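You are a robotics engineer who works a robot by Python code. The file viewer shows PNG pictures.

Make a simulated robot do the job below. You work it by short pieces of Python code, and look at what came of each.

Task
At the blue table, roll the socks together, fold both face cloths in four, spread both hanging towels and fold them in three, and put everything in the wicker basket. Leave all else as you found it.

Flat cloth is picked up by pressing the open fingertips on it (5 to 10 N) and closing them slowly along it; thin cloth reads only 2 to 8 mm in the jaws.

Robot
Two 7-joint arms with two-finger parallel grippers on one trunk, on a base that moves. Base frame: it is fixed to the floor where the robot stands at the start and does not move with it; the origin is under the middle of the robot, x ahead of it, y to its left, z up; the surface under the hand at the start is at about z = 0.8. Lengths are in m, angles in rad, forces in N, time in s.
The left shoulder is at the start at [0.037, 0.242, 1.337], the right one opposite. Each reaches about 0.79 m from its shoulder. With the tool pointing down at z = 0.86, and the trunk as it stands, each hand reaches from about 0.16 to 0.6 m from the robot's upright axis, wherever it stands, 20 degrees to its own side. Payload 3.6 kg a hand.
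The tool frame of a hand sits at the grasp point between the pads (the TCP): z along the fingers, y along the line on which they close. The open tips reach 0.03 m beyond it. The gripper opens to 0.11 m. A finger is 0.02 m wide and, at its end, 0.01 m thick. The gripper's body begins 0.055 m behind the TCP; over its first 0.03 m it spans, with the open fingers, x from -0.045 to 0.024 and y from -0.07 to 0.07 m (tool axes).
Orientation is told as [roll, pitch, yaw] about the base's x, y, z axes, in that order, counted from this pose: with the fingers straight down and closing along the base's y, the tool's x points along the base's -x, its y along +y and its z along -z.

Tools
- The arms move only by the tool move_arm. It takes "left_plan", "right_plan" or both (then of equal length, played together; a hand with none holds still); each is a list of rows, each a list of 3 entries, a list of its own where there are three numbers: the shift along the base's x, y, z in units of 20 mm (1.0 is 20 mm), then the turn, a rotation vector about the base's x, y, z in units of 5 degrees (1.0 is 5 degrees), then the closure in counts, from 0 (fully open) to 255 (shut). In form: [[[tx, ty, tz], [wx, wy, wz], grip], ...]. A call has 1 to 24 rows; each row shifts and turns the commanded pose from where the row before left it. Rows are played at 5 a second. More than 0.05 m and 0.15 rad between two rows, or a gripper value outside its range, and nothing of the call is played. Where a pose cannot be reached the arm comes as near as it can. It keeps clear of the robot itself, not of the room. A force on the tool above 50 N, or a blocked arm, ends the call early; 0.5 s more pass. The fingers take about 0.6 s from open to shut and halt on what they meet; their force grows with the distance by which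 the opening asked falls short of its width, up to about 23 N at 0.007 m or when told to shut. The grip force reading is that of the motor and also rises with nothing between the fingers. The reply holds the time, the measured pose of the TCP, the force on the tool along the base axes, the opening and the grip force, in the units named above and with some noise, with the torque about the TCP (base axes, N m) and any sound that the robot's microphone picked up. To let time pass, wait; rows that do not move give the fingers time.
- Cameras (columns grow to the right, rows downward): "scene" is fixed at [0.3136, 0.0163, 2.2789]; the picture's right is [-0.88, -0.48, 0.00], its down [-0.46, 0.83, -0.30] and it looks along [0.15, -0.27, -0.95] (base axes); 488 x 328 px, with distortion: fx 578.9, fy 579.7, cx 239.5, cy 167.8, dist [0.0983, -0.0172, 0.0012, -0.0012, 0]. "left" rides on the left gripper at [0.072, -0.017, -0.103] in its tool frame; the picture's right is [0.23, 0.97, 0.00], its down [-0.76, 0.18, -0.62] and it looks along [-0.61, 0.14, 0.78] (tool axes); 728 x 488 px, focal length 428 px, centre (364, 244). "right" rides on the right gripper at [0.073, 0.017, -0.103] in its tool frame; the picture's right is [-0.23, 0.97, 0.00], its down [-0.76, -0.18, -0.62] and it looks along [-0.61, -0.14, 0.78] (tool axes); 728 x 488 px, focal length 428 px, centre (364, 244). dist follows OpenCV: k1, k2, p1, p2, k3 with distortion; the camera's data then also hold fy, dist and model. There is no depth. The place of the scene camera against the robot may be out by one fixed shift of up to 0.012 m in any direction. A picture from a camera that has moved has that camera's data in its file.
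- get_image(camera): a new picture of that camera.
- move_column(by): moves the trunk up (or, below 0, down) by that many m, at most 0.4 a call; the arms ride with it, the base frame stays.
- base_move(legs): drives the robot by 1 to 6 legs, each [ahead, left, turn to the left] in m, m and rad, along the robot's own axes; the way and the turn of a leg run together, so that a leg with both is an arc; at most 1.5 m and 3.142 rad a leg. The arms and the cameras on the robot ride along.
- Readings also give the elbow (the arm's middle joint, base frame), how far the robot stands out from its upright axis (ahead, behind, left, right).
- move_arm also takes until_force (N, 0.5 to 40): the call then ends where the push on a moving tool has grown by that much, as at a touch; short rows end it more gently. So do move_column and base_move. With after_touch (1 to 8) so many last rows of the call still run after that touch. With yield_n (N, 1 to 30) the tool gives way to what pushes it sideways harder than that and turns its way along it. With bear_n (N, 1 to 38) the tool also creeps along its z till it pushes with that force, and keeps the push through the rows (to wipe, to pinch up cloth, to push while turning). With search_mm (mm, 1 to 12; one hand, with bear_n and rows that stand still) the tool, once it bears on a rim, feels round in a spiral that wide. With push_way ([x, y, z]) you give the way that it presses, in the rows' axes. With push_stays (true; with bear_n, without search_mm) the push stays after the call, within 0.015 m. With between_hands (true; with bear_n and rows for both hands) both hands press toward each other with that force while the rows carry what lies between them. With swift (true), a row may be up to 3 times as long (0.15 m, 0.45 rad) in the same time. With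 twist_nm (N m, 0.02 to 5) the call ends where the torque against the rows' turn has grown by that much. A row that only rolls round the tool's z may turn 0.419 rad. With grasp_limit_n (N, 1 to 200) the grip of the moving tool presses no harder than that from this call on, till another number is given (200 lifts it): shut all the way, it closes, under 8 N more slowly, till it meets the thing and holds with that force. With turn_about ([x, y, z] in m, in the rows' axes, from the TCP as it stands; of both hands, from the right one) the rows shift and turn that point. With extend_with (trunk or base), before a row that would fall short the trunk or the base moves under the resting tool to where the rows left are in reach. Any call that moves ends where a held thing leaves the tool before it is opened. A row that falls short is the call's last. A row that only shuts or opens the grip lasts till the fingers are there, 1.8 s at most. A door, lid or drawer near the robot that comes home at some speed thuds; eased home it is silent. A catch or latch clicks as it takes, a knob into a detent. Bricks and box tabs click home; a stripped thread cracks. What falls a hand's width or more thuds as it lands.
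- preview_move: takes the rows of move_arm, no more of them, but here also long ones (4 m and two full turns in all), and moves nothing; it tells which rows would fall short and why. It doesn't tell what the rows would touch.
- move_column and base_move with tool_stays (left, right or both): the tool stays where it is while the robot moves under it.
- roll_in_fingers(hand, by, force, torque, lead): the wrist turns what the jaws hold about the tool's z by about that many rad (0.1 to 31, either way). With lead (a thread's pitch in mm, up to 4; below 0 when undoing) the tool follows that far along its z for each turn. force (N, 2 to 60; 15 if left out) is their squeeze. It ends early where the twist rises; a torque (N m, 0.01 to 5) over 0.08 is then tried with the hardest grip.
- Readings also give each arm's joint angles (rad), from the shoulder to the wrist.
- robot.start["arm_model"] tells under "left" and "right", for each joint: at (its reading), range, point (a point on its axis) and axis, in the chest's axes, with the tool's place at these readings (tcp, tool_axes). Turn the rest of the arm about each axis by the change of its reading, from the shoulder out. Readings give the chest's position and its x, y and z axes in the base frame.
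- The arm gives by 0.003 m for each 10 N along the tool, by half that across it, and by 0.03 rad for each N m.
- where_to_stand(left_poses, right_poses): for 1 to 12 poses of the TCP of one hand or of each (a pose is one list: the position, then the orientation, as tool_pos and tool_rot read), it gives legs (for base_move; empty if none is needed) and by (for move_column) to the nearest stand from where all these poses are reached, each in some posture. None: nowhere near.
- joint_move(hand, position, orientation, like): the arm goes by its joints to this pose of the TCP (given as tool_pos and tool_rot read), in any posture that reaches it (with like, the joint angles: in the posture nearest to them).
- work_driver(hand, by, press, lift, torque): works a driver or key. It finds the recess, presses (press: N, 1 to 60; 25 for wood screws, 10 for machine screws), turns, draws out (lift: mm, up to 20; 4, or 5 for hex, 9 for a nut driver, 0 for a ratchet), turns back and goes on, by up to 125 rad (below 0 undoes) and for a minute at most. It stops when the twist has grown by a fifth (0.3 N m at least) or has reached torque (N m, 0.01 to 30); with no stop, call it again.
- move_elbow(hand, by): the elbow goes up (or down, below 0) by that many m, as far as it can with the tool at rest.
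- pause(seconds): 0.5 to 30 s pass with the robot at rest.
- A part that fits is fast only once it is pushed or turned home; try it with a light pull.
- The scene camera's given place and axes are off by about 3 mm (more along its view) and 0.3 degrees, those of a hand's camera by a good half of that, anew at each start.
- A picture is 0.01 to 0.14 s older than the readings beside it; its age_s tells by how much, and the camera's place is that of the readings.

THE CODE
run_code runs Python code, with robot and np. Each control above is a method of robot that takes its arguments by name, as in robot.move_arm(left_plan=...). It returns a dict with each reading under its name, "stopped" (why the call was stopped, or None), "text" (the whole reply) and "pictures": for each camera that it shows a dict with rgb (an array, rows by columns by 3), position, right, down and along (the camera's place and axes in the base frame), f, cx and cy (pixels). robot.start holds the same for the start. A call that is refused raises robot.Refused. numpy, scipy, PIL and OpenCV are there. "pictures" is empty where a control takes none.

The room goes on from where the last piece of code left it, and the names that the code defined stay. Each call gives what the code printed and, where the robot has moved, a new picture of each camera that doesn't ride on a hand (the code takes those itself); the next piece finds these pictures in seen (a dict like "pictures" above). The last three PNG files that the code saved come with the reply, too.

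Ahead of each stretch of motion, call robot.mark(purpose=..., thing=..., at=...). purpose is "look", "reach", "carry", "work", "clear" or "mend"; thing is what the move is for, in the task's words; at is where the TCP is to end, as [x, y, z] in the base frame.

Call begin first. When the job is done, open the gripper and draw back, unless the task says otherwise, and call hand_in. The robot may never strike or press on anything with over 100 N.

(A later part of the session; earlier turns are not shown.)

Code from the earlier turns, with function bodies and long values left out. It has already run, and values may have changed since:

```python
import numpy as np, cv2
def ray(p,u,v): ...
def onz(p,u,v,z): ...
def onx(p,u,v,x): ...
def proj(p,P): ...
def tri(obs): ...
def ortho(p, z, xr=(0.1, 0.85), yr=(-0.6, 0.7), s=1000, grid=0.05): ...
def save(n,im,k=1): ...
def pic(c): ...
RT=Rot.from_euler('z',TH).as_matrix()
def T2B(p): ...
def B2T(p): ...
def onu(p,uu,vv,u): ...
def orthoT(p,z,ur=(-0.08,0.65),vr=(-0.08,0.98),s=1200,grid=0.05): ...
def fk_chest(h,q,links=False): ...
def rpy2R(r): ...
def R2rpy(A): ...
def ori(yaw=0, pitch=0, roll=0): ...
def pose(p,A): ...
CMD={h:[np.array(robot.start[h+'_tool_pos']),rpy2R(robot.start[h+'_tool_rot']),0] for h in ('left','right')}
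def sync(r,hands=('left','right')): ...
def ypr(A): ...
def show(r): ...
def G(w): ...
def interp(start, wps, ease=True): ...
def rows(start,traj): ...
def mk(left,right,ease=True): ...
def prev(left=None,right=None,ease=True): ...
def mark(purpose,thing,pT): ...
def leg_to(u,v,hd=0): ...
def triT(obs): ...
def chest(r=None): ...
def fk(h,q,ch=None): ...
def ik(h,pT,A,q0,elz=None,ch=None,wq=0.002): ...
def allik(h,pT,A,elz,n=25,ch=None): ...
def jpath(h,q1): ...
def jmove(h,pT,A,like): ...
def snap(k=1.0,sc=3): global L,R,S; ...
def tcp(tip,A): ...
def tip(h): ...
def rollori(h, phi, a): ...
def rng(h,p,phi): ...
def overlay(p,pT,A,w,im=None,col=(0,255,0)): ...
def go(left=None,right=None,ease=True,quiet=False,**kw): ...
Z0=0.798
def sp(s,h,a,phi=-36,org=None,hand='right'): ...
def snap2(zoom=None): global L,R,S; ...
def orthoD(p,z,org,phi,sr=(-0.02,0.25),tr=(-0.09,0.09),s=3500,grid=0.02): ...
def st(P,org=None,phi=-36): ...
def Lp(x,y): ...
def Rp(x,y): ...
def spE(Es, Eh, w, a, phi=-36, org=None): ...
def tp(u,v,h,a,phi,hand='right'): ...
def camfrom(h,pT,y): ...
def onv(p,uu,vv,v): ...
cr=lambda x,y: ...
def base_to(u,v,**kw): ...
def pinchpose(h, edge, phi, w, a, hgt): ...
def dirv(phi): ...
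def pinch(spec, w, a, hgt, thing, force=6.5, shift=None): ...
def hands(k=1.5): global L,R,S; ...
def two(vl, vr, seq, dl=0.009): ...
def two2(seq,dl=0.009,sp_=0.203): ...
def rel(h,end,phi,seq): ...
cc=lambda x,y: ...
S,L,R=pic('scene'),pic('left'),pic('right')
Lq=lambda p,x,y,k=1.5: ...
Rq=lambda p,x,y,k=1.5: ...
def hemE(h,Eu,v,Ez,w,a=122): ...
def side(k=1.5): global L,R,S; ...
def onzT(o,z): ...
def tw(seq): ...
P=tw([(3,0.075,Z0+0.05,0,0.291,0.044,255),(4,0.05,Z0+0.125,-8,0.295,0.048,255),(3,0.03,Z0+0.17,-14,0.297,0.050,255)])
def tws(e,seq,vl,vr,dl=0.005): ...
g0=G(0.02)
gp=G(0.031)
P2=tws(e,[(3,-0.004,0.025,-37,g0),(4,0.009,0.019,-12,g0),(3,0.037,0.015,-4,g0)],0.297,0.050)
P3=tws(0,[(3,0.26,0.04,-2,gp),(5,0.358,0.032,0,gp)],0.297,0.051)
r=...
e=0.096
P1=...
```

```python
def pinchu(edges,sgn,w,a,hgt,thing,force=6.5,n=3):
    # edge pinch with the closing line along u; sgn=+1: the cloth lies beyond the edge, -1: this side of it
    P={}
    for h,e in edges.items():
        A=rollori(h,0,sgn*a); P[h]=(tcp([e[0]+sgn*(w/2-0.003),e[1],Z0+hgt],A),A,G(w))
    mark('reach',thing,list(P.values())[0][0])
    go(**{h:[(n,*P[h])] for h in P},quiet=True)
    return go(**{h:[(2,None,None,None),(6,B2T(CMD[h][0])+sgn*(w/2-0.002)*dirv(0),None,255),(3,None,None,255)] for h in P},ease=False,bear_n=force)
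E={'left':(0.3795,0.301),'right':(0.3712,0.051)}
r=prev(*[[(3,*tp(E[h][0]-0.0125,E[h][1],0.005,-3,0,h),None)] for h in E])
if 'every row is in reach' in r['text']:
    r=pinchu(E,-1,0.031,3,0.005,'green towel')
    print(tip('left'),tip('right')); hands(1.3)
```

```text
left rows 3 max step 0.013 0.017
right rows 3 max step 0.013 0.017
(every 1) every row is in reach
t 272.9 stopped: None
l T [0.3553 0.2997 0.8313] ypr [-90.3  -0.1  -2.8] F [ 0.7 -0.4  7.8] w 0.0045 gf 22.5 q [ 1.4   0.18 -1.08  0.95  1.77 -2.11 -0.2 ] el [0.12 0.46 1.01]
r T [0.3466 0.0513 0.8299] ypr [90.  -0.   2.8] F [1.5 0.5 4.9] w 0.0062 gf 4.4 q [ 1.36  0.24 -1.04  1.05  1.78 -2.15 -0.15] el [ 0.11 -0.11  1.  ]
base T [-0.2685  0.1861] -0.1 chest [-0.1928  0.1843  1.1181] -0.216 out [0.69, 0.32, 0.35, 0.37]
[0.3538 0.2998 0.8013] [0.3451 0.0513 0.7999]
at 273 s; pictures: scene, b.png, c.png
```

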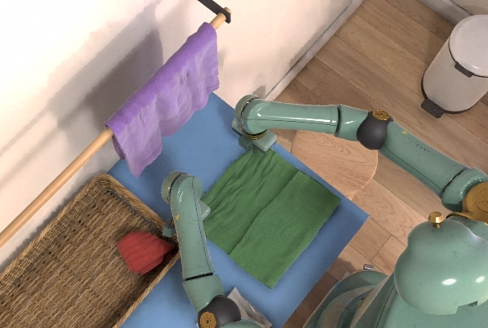

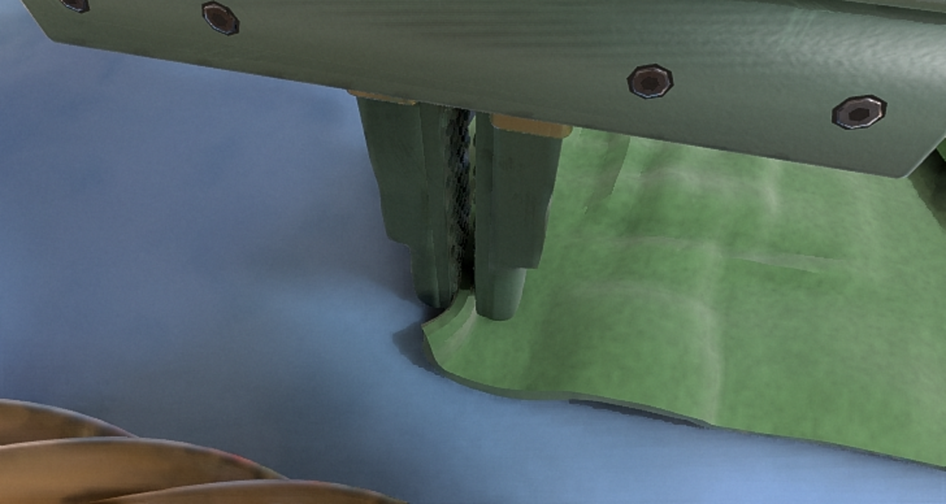

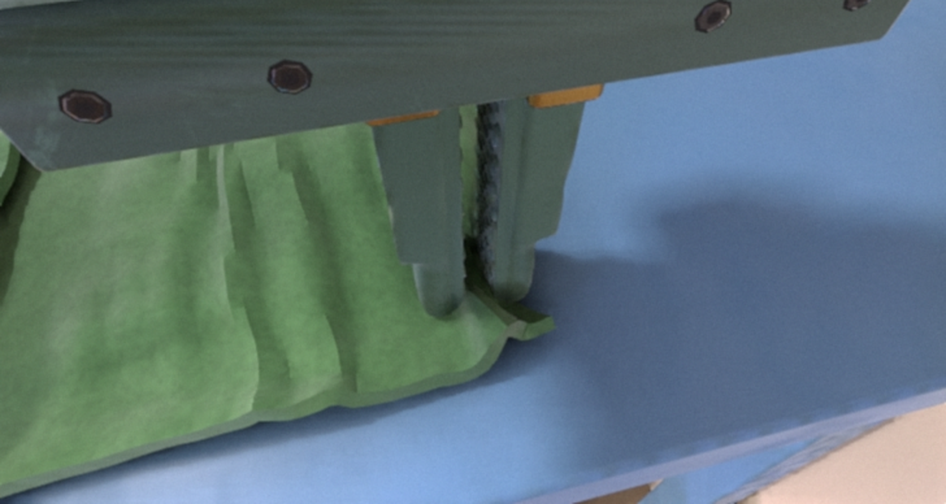

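```python
r=robot.get_image(camera='right'); print({k:r[k] for k in r if 'grip' in k}); hands(1.3); save('a',orthoT(S,0.805,(-0.08,0.62),(-0.08,0.5),1600))
```

```text
{}
at 273 s; pictures: b.png, c.png, a.png
```

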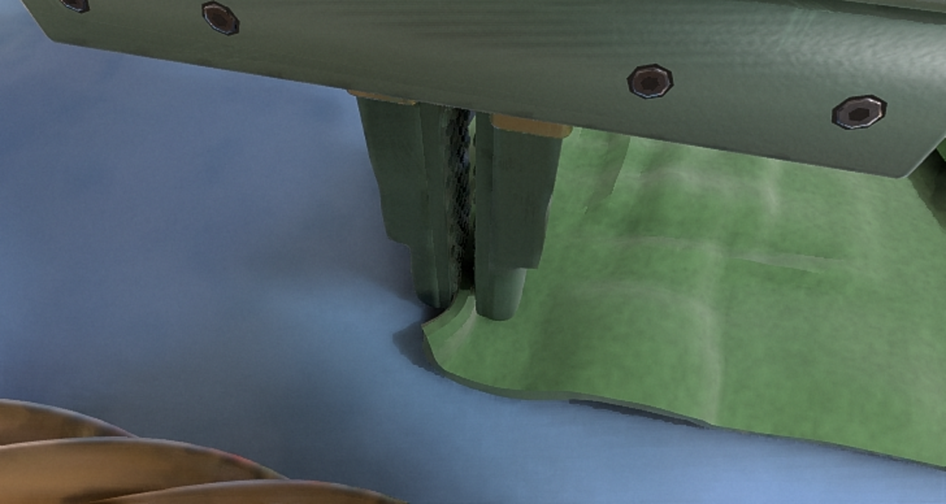

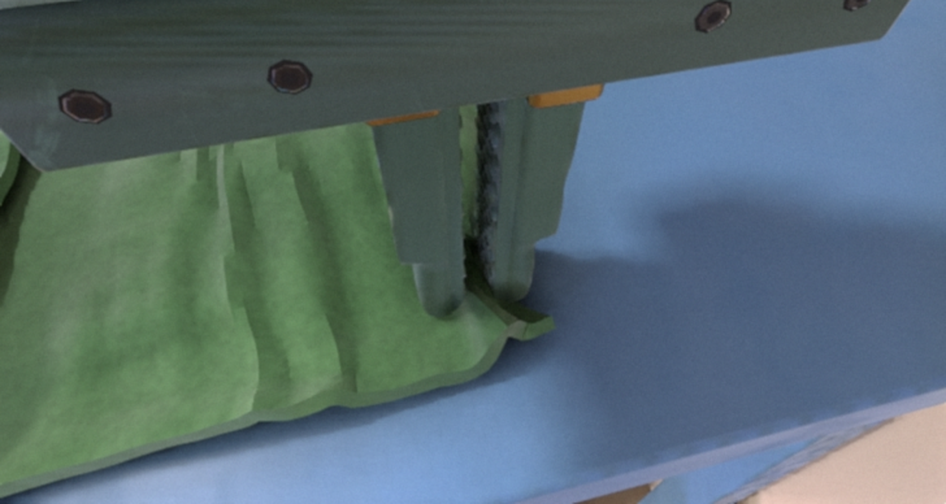

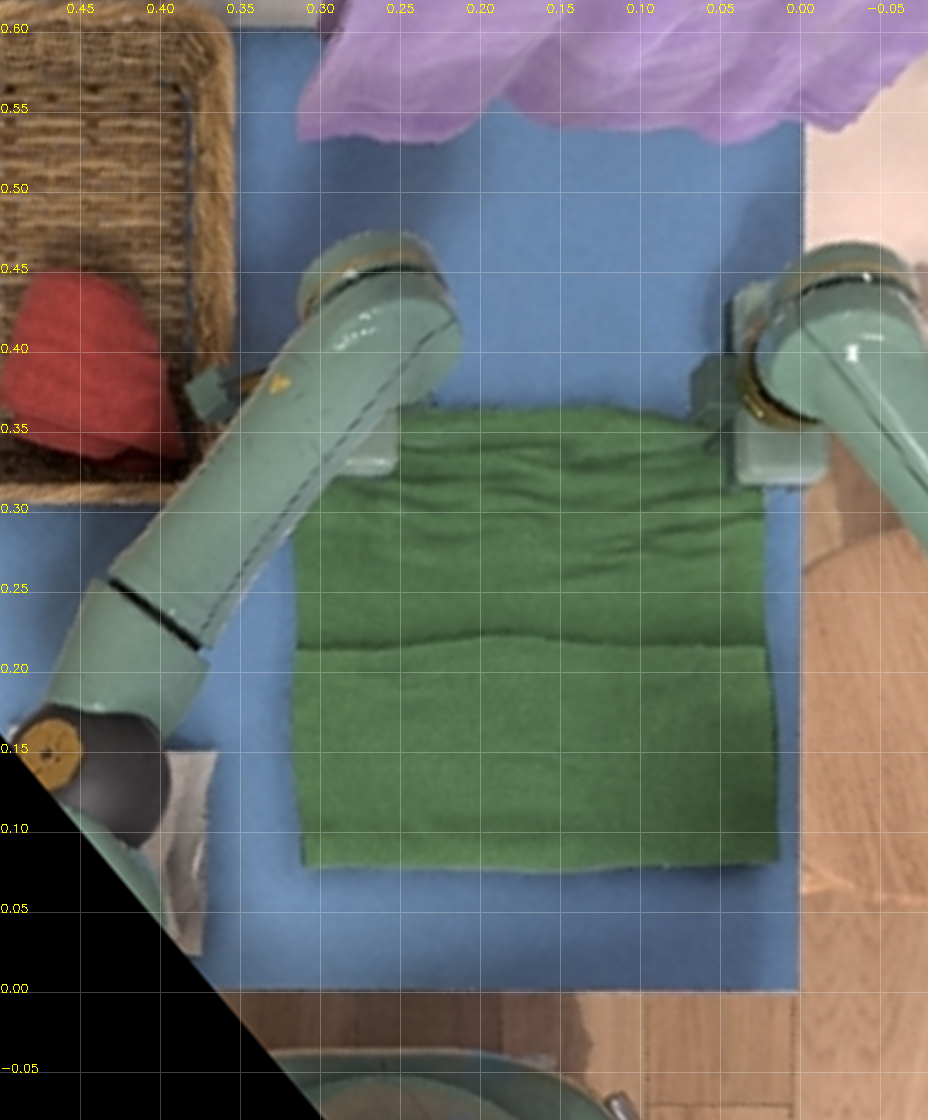

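```python
P=tw([(3,0.335,Z0+0.022,0,0.300,0.051,255),(3,0.285,Z0+0.045,8,0.299,0.050,255)])
P=([(n,p+np.array([0.006,0,0]),A,g) for n,p,A,g in P[0]],P[1])
mark('work','green towel',P[1][-1][1]+np.array([0,0,0.065])); r=go(*P)
if min(r['left_grip_width'],r['right_grip_width'])>0.002:
    r=robot.move_column(by=0.065); sync(r); show(r)
    print(tip('left'),tip('right'))
    e=0.097
    P1=tws(e,[(3,0.125,0.122,22,255),(3,0.060,0.088,32,255),(3,0.018,0.046,34,255),(3,0,0.023,33,255)],0.297,0.048,0.006)
    prev(*P1)
snap(1.0,2); save('a',orthoT(S,0.805,(-0.08,0.62),(-0.08,0.5),1600))
```

```text
t 274.6 stopped: None
l T [0.2854 0.2997 0.869 ] ypr [-89.7   0.2   7.5] F [-0.1 -1.1 -0.2] w 0.0042 gf 23.1 q [ 1.36  0.44 -1.15  1.63  1.82 -2.16  0.22] el [0.1  0.53 1.  ]
r T [0.2802 0.0502 0.8692] ypr [90.   0.1 -7.8] F [ 0.2  0.7 -0.1] w 0.0059 gf 3.4 q [ 1.32  0.49 -1.11  1.68  1.83 -2.19  0.22] el [ 0.09 -0.18  1.  ]
base T [-0.2685  0.1861] -0.1 chest [-0.1922  0.1845  1.1182] -0.216 out [0.6, 0.32, 0.42, 0.44]
t 276.0 stopped: None
l T [0.2868 0.2995 0.9331] ypr [-89.7  -0.1   7.9] F [-0.  -0.9 -0.4] w 0.0042 gf 23.2 q [ 1.46  0.44 -1.38  1.51  1.83 -1.9   0.08] el [0.09 0.53 1.11]
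r T [0.2811 0.0494 0.9331] ypr [90.   0.4 -7.6] F [-0.4  0.7 -0.2] w 0.0059 gf 3.5 q [ 1.45  0.5  -1.36  1.57  1.83 -1.9   0.06] el [ 0.08 -0.18  1.11]
base T [-0.2685  0.1861] -0.1 chest [-0.2148  0.184   1.1836] -0.152 out [0.6, 0.32, 0.42, 0.44]
[0.2909 0.2996 0.9034] [0.2851 0.0496 0.9034]
left rows 12 max step 0.029 0.082
right rows 12 max step 0.03 0.084
(every 1) every row is in reach
at 276 s; pictures: scene, b.png, c.png, a.png
```

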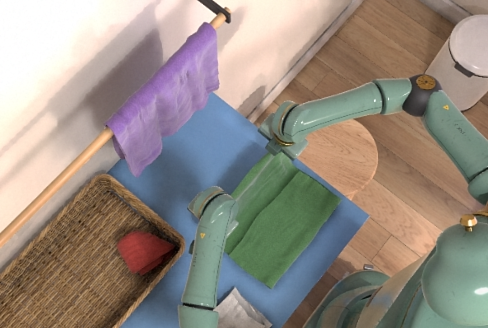

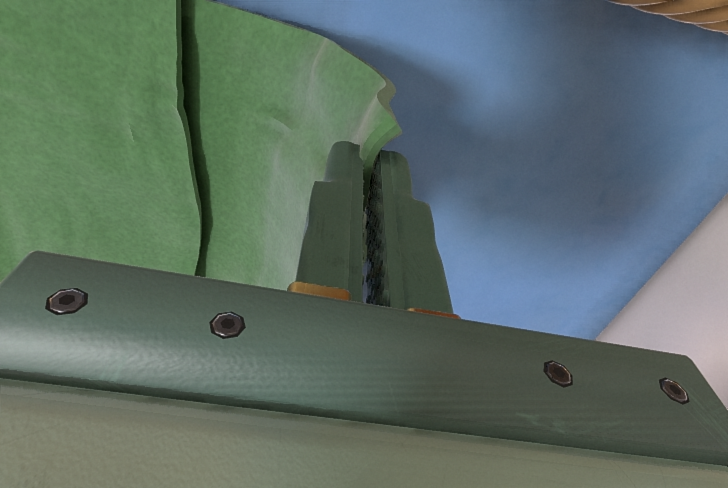

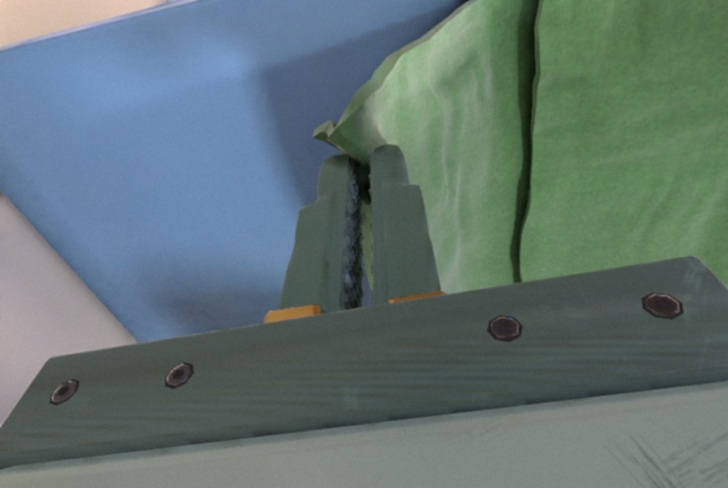

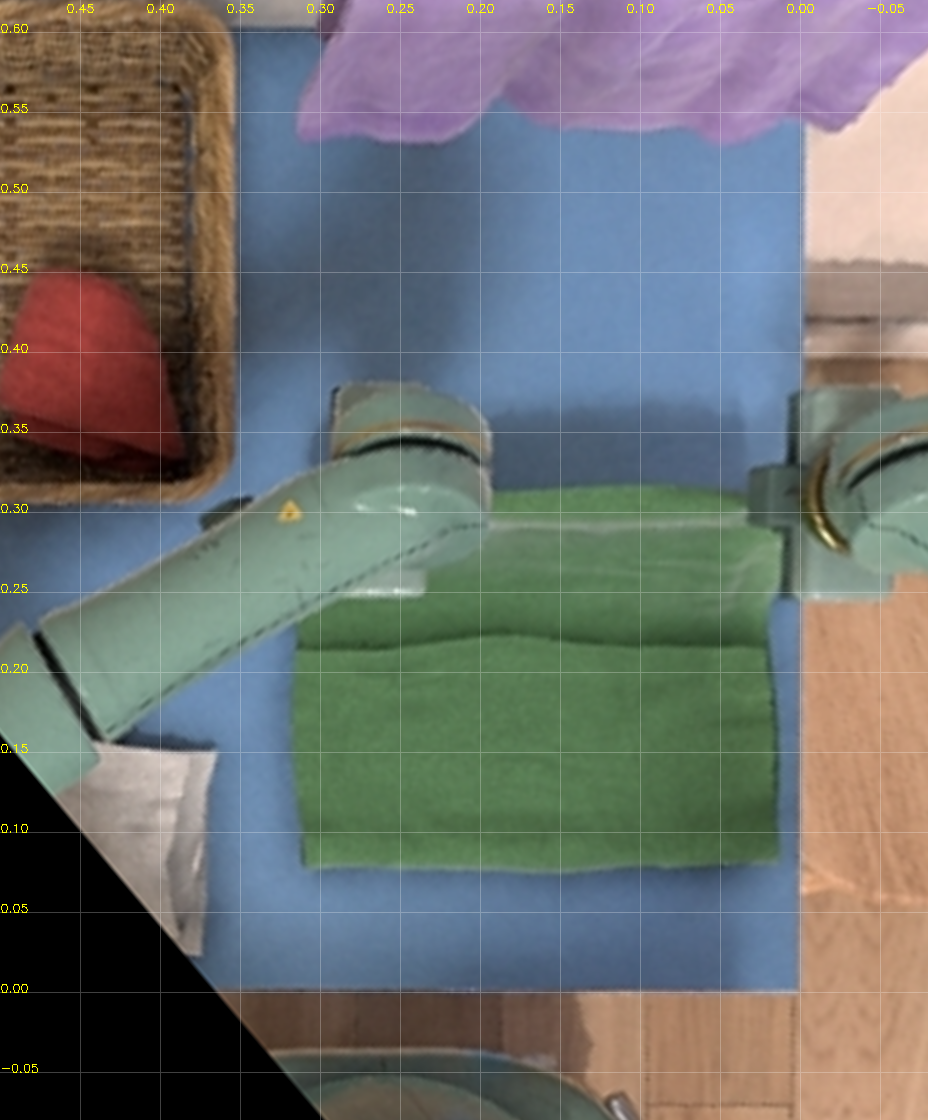

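```python
e=0.097; g0=G(0.02); gq=G(0.04)
P1=tws(e,[(3,0.125,0.122,22,255),(3,0.060,0.088,32,255),(3,0.018,0.046,34,255),(3,0,0.023,33,255)],0.295,0.046,0.006)
P2=tws(e,[(3,0.004,0.028,31,g0),(4,-0.009,0.023,12,g0),(3,-0.037,0.019,4,g0),(3,-0.03,0.05,6,gq)],0.295,0.046,0.006)
r=prev(P1[0]+P2[0],P1[1]+P2[1])
if 'every row is in reach' in r['text']:
    mark('work','green towel',P1[1][-1][1]); r=go(*P1,quiet=True); print(r['left_grip_width'],r['right_grip_width'])
    mark('work','green towel',P2[1][-1][1]); r=go(*P2)
    hands(1.3); save('a',orthoT(S,0.808,(-0.08,0.42),(-0.08,0.5),1600))
```

```text
left rows 25 max step 0.029 0.083
right rows 25 max step 0.03 0.084
(every 2) every row is in reach
0.0042 0.0056
t 281.9 stopped: None
l T [0.0684 0.2952 0.8799] ypr [-90.  -0.   6.] F [-0.1 -0.4 -0.4] w 0.04 gf 0.1 q [ 1.35  0.62 -1.63  2.3   1.68 -1.92  0.74] el [0.05 0.58 1.08]
r T [0.0641 0.0454 0.8778] ypr [89.9 -0.2 -6. ] F [-0.3  0.5 -0.1] w 0.0398 gf 0.0 q [ 1.31  0.73 -1.6   2.35  1.66 -1.93  0.68] el [ 0.03 -0.24  1.08]
base T [-0.2685  0.1861] -0.1 chest [-0.216   0.1842  1.1837] -0.151 out [0.4, 0.32, 0.46, 0.49]
at 282 s; pictures: scene, b.png, c.png, a.png
```

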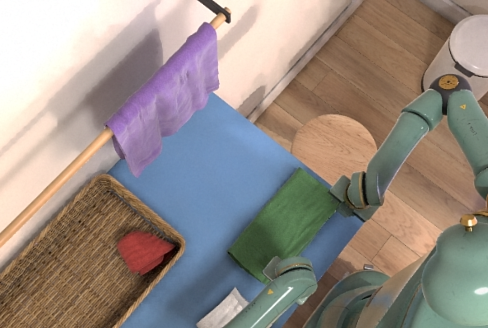

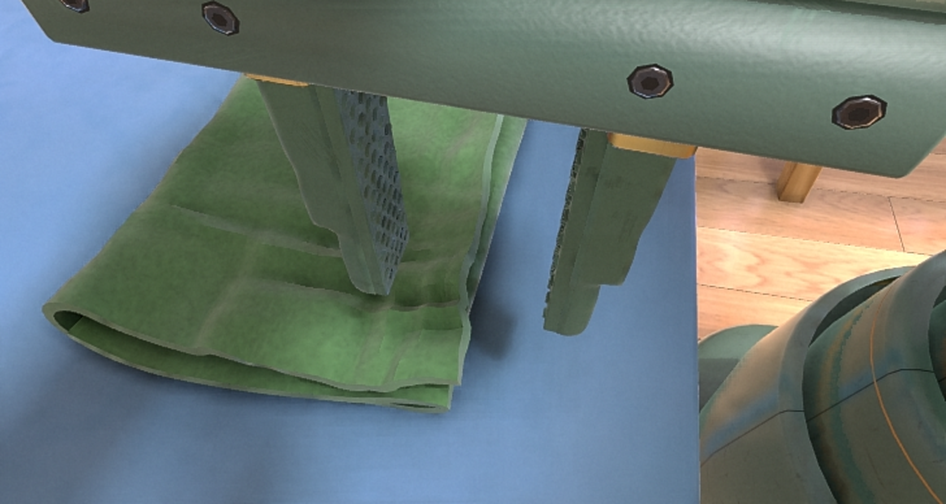

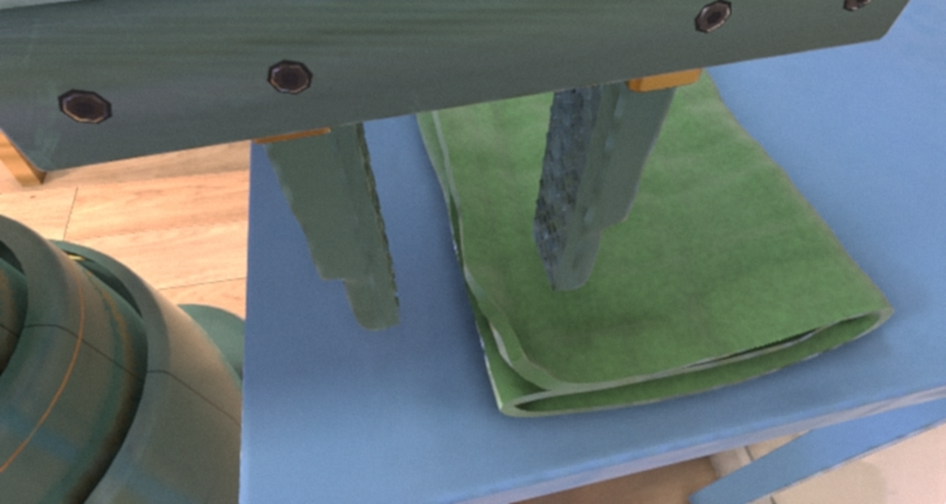

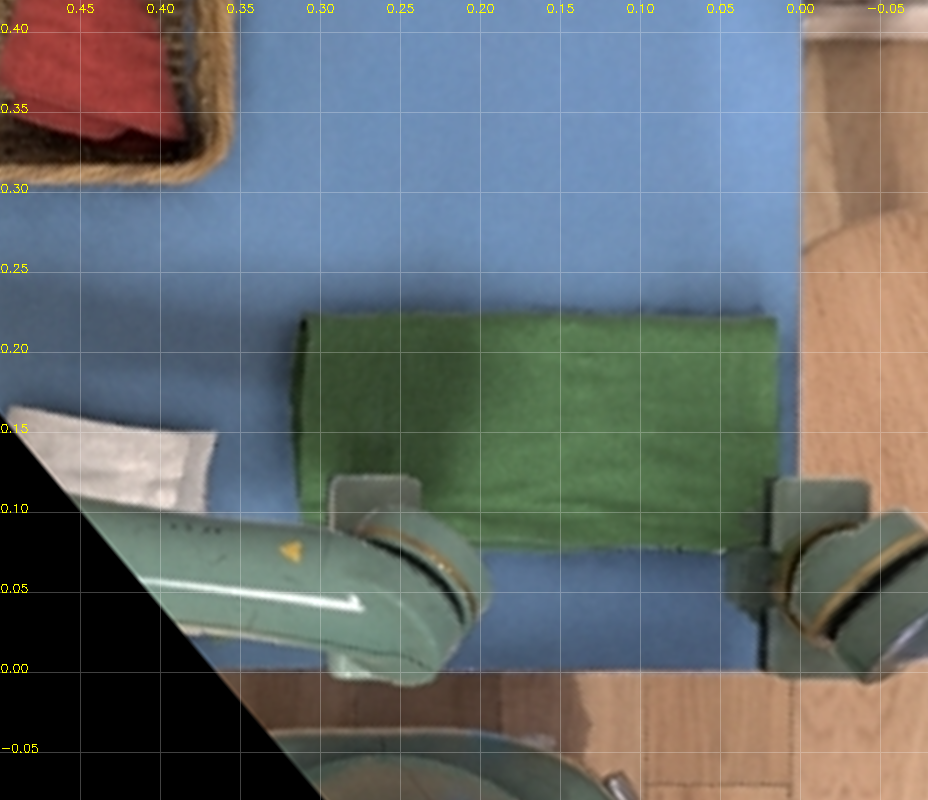

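```python
def hq(p,x,y,z,k=1.3): return onzT((p,727-x/k,487-(y/k+100)),z).round(4)
print('L fold',[hq(L,*p,0.802) for p in ((451,405),(471,305),(497,210),(527,120))])
print('L top',[hq(L,*p,0.810) for p in ((461,385),(466,300),(485,210),(503,116))])
print('R fold',[hq(R,*p,0.802) for p in ((501,410),(470,310),(450,230),(417,115))])
print('R top',[hq(R,*p,0.810) for p in ((510,365),(470,280),(455,210),(432,113))])
print('far',hq(L,44,308,0.805),hq(R,893,310,0.805))
```

```text
L fold [array([0.0793, 0.3154, 0.802 ]), array([0.0811, 0.2801, 0.802 ]), array([0.0805, 0.2369, 0.802 ]), array([0.0773, 0.1838, 0.802 ])]
L top [array([0.0761, 0.3113, 0.81  ]), array([0.0815, 0.2825, 0.81  ]), array([0.0834, 0.2435, 0.81  ]), array([0.0867, 0.1909, 0.81  ])]
R fold [array([0.0753, 0.0227, 0.802 ]), array([0.0735, 0.0577, 0.802 ]), array([0.0736, 0.0921, 0.802 ]), array([0.0718, 0.1571, 0.802 ])]
R top [array([0.0799, 0.0332, 0.81  ]), array([0.0744, 0.065 , 0.81  ]), array([0.0757, 0.0955, 0.81  ]), array([0.0769, 0.1492, 0.81  ])]
far [0.242 0.312 0.805] [0.23   0.0278 0.805 ]
at 282 s; pictures: none, as the robot has not moved
```

```python
r=pinchu({'left':(0.080,0.267),'right':(0.0735,0.071)},+1,0.040,10,0.008,'green towel',n=4)
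print(tip('left'),tip('right')); hands(1.3); save('a',orthoT(S,0.808,(-0.08,0.42),(-0.08,0.5),1600))
```

```text
t 285.5 stopped: None
l T [0.1089 0.2659 0.8356] ypr [-90.    0.4  10. ] F [-2.3 -0.8  5.5] w 0.009 gf 10.0 q [ 1.25  0.52 -1.63  2.09  1.48 -1.84  0.61] el [0.06 0.55 1.05]
r T [0.1027 0.0712 0.8365] ypr [ 89.9  -0.2 -10.2] F [-1.9  0.7  5.9] w 0.0081 gf 14.0 q [ 1.22  0.62 -1.6   2.16  1.46 -1.86  0.58] el [ 0.04 -0.21  1.05]
base T [-0.2685  0.1861] -0.1 chest [-0.2167  0.1843  1.1837] -0.15 out [0.42, 0.32, 0.43, 0.46]
[0.1141 0.2657 0.8061] [0.108 0.071 0.807]
at 286 s; pictures: scene, b.png, c.png, a.png
```

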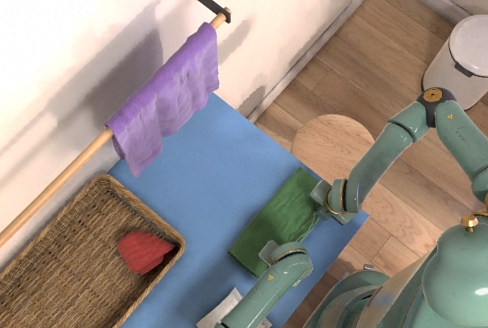

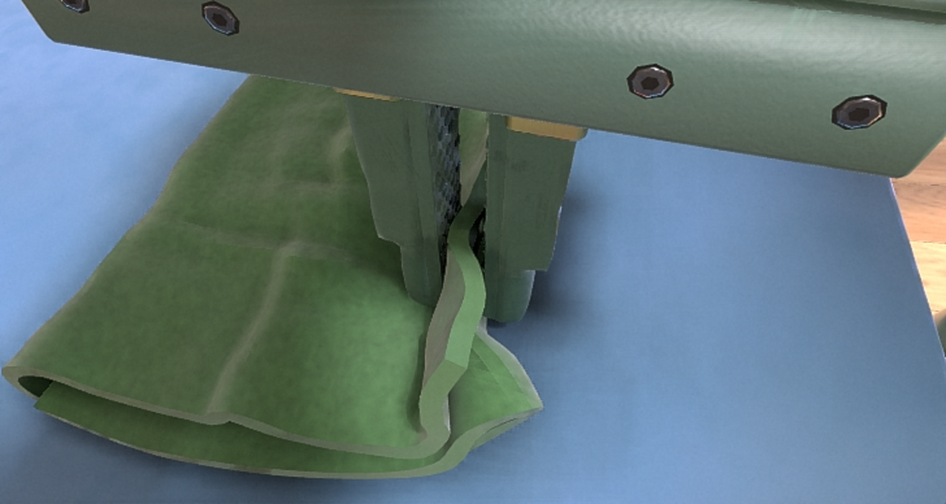

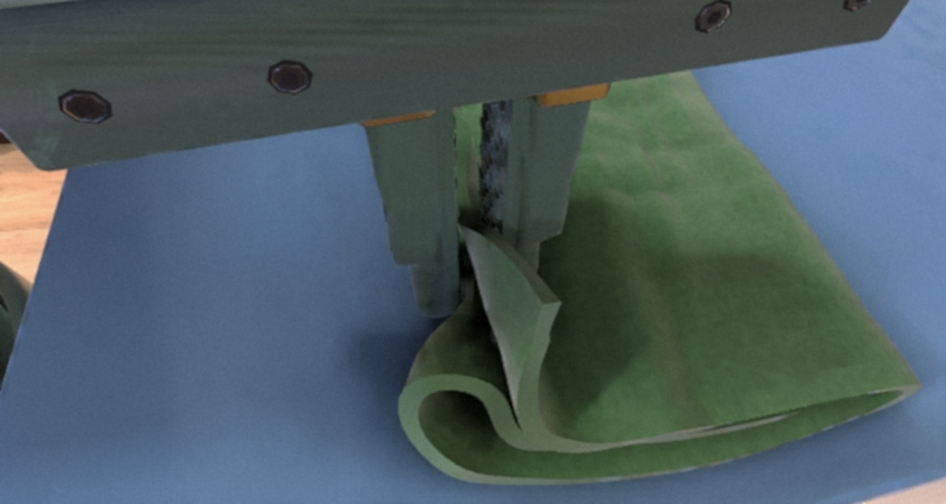

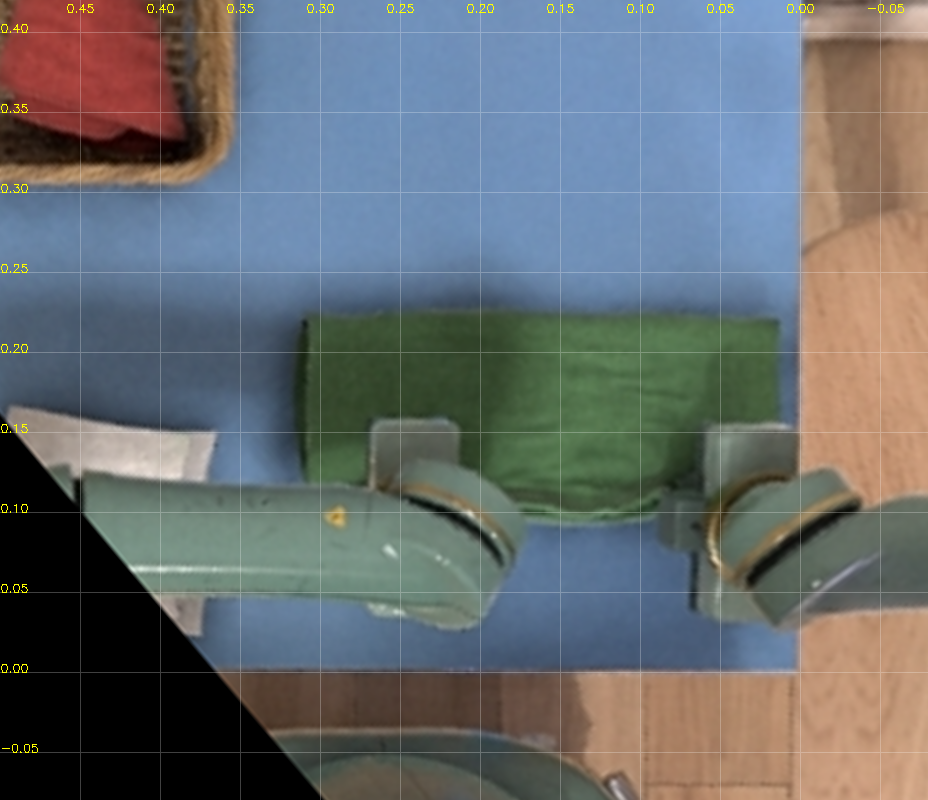

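```python
P=tws(0.108,[(4,0.012,0.06,8,255)],0.266,0.071,0.006)
mark('carry','green towel',P[1][-1][1]); r=go(*P)
hands(1.3); save('a',orthoT(S,0.808,(-0.08,0.42),(-0.08,0.5),1600))
```

```text
t 286.8 stopped: None
l T [0.1232 0.2666 0.8854] ypr [-90.   -0.3   7.7] F [ 0.3 -0.6 -0.5] w 0.0081 gf 8.2 q [ 1.39  0.52 -1.59  2.09  1.71 -1.9   0.62] el [0.07 0.55 1.09]
r T [0.1165 0.0706 0.8847] ypr [89.9  0.  -8. ] F [-0.1 -0.1  0.2] w 0.0076 gf 11.8 q [ 1.35  0.62 -1.56  2.17  1.68 -1.91  0.59] el [ 0.06 -0.22  1.08]
base T [-0.2685  0.1861] -0.1 chest [-0.2158  0.1844  1.1837] -0.151 out [0.44, 0.32, 0.43, 0.46]
at 287 s; pictures: scene, b.png, c.png, a.png
```

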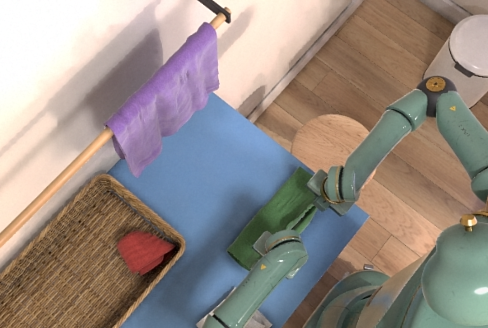

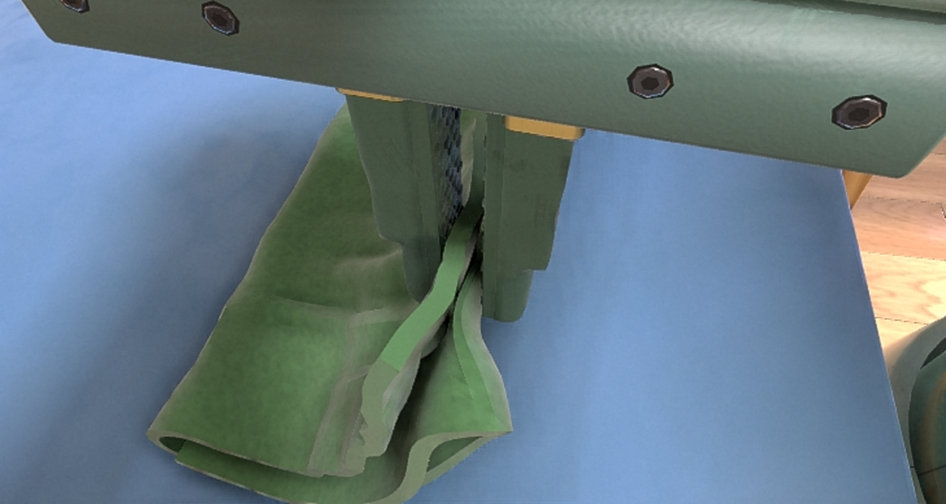

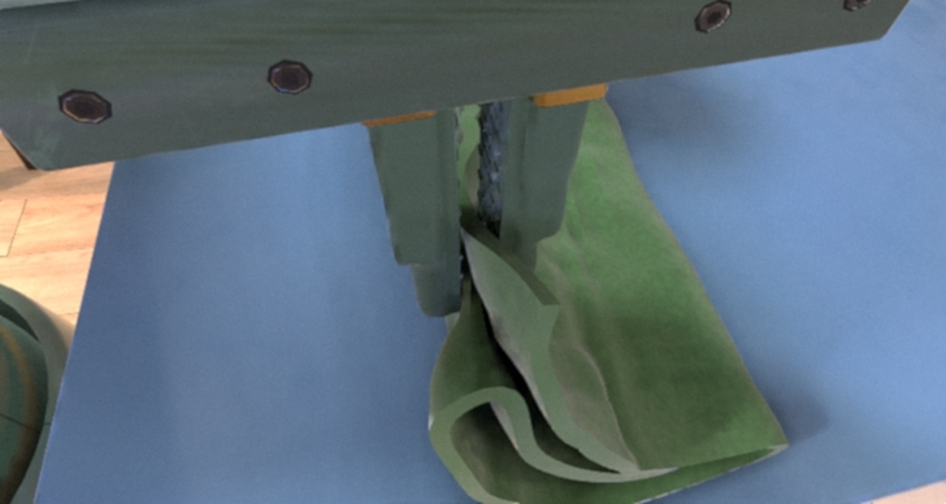

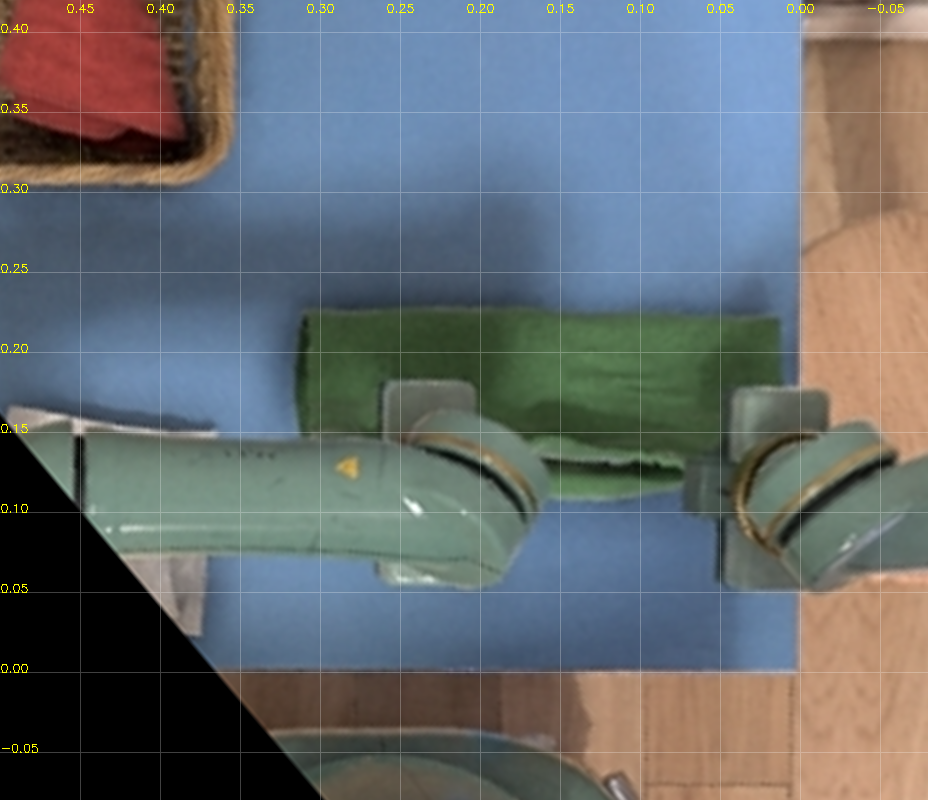

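```python
def tw3(seq,sp=0.195,dl=0.006):
    # seq: (n,u,v_right,z,a,grip)
    return ([(n,*tp(u+dl,v+sp,z-Z0,a,0,'left'),g) for n,u,v,z,a,g in seq],[(n,*tp(u,v,z-Z0,a,0,'right'),g) for n,u,v,z,a,g in seq])
P=tw3([(4,0.17,0.074,0.935,14,255),(4,0.235,0.11,1.02,24,255),(5,0.33,0.188,1.06,36,255)])
r=prev(*P)
if 'every row is in reach' in r['text']:
    mark('carry','green towel',P[1][-1][1]); r=go(*P)
    snap(1.0,2)
```

```text
left rows 13 max step 0.033 0.044
right rows 13 max step 0.033 0.044
(every 1) every row is in reach
t 290.3 stopped: None
l T [0.3186 0.3832 1.0842] ypr [-90.1  -0.5  35.6] F [-0.  -1.3 -1.2] w 0.0081 gf 7.9 q [ 1.61  0.74 -1.25  1.84  1.6  -1.85  0.04] el [0.05 0.61 1.17]
r T [0.3126 0.1881 1.0842] ypr [ 90.   -0.  -35.8] F [-0.4  0.4 -0.3] w 0.0076 gf 11.7 q [ 1.71  0.17 -1.38  1.54  1.59 -1.96  0.37] el [ 0.12 -0.08  1.18]
base T [-0.2685  0.1861] -0.1 chest [-0.216   0.1841  1.1846] -0.15 out [0.62, 0.32, 0.5, 0.33]
at 291 s; pictures: scene, a.png, b.png, c.png
```

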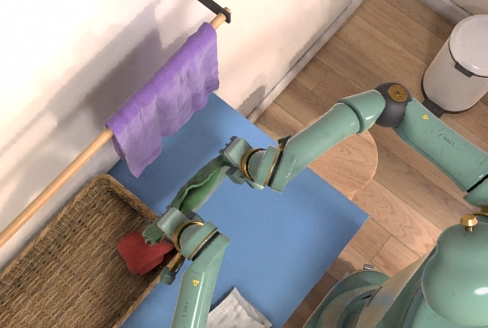

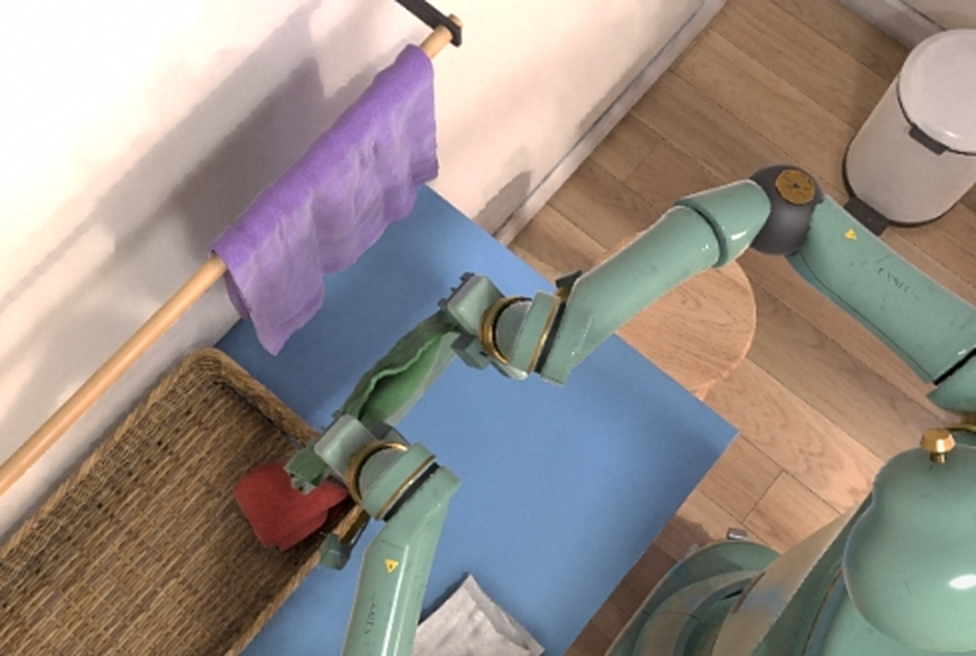

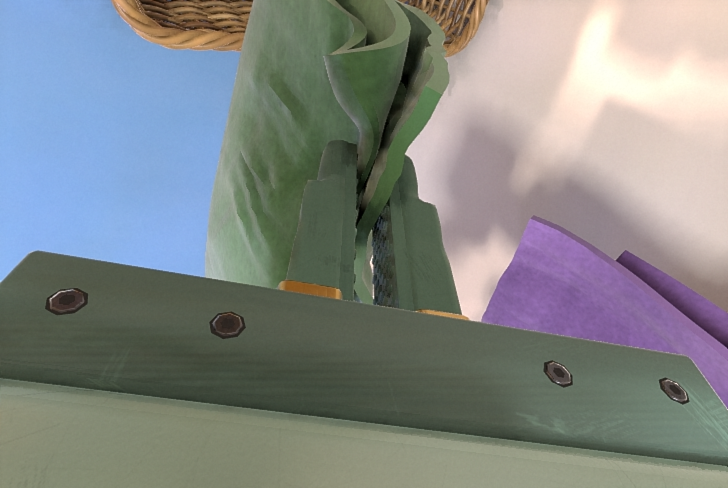

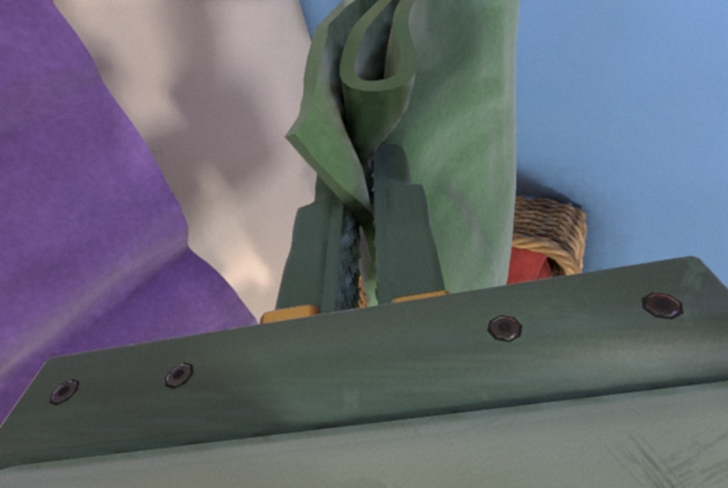

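```python
mark('carry','green towel',[0.313,0.567,1.084])
r=base_to(-0.267,0.566)
print(tip('left'),tip('right'))
snap(1.0,2)
```

```text
t 293.7 stopped: None
l T [0.3217 0.7672 1.0842] ypr [-90.4  -0.5  35.6] F [ 0.2 -1.1 -1.3] w 0.0081 gf 8.0 q [ 1.61  0.74 -1.25  1.84  1.6  -1.85  0.04] el [0.06 1.   1.16]
r T [0.3149 0.5719 1.0844] ypr [ 89.8  -0.  -35.8] F [-0.4  0.1 -0.3] w 0.0076 gf 11.9 q [ 1.71  0.18 -1.38  1.55  1.59 -1.96  0.37] el [0.12 0.3  1.18]
base T [-0.2638  0.5702] -0.3 chest [-0.2135  0.5706  1.1847] -0.15 out [0.62, 0.31, 0.5, 0.33]
[]
[0.3392 0.7673 1.0598] [0.3325 0.5719 1.0601]
at 294 s; pictures: scene, a.png, b.png, c.png
```

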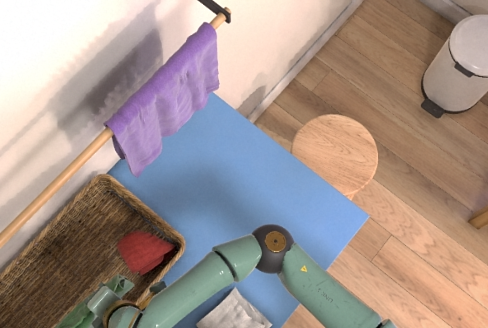

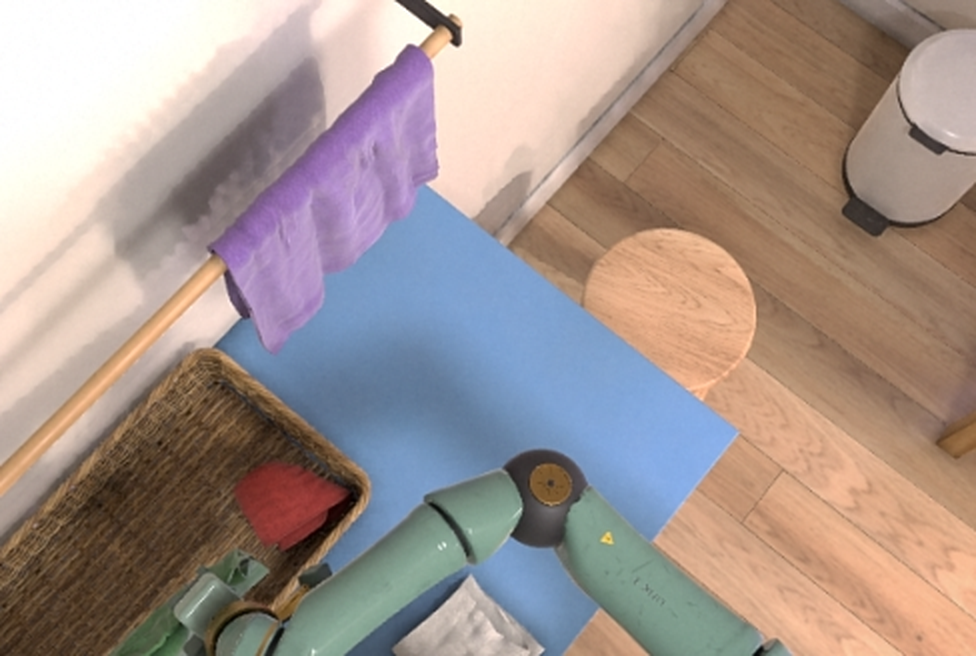

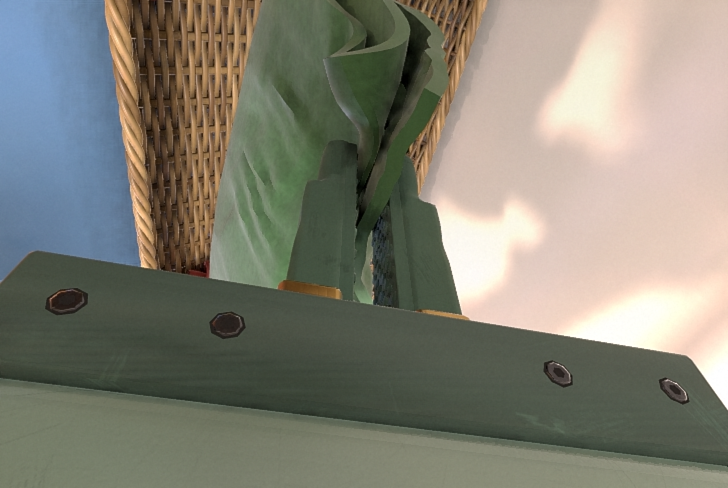

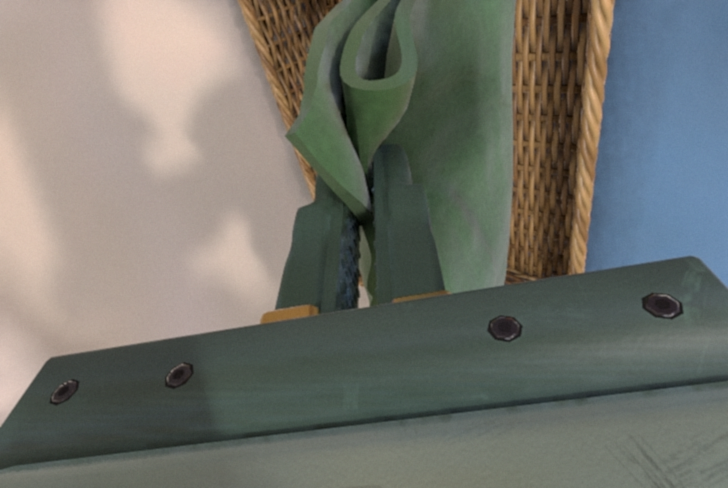

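```python
for p,px in ((R,(514,200)),(L,(228,150))):
    o,d=ray(p,*px); o=B2T(o); d=d@RT
    print([ (o+d*(z-o[2])/d[2]).round(3) for z in (0.95,0.935,0.92)])
mark('carry','green towel',[0.315,0.572,1.02])
r=robot.move_column(by=-0.068); sync(r); show(r)
print(tip('left'),tip('right'))
P=tw3([(4,0.41,0.572,0.99,44,255),(4,0.485,0.572,0.95,49,255),(2,0.485,0.572,0.932,47,255),(2,0.458,0.572,0.912,40,255),(3,0.425,0.572,0.875,29,255),(3,0.40,0.572,0.843,17,255),(2,0.388,0.572,0.828,10,255)],dl=0.007)
r=prev(*P)
```

```text
[array([0.322, 0.654, 0.95 ]), array([0.327, 0.665, 0.935]), array([0.333, 0.677, 0.92 ])]
[array([0.336, 0.718, 0.95 ]), array([0.342, 0.71 , 0.935]), array([0.348, 0.701, 0.92 ])]
t 295.4 stopped: None
l T [0.321  0.7662 1.0179] ypr [-90.4  -0.5  35.6] F [ 0.1 -1.3 -1.2] w 0.0081 gf 7.6 q [ 1.69  0.78 -1.25  1.94  1.64 -1.89  0.12] el [0.07 1.01 1.1 ]
r T [0.314  0.5709 1.0179] ypr [ 89.8   0.1 -35.7] F [-0.3  1.2 -0.2] w 0.0076 gf 11.8 q [ 1.87  0.21 -1.48  1.65  1.66 -1.92  0.46] el [0.14 0.29 1.14]
base T [-0.2638  0.5702] -0.3 chest [-0.1897  0.57    1.1171] -0.217 out [0.62, 0.31, 0.51, 0.34]
[0.3385 0.7663 0.9935] [0.3315 0.5709 0.9935]
left rows 20 max step 0.026 0.07
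right rows 20 max step 0.026 0.07
(every 1) every row is in reach
at 296 s; pictures: scene
```

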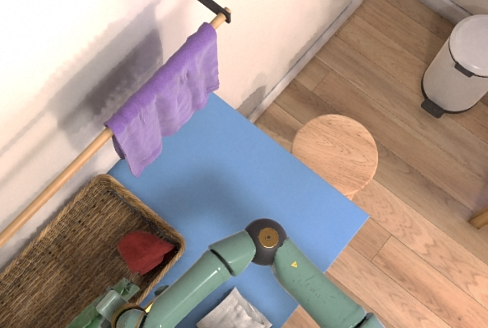

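```python
mark('carry','green towel',P[1][-1][1]); r=go(*P)
hands(1.3); save('a',S['rgb'][150:,:260].copy(),4)
```

```text
t 300.2 stopped: None
l T [0.3903 0.7672 0.8563] ypr [-90.    0.1   9.9] F [-0.  -0.5 -0.5] w 0.0081 gf 7.8 q [ 1.5   0.46 -1.26  1.18  1.72 -1.8  -0.34] el [0.11 0.92 1.04]
r T [0.3836 0.5731 0.8562] ypr [ 89.9  -0.  -10.3] F [-0.1  0.4  0.3] w 0.0073 gf 11.2 q [ 1.59 -0.08 -1.39  0.76  1.68 -1.73 -0.21] el [0.13 0.38 1.06]
base T [-0.2638  0.5702] -0.3 chest [-0.1887  0.5702  1.1162] -0.219 out [0.7, 0.31, 0.43, 0.3]
at 300 s; pictures: scene, b.png, c.png, a.png
```

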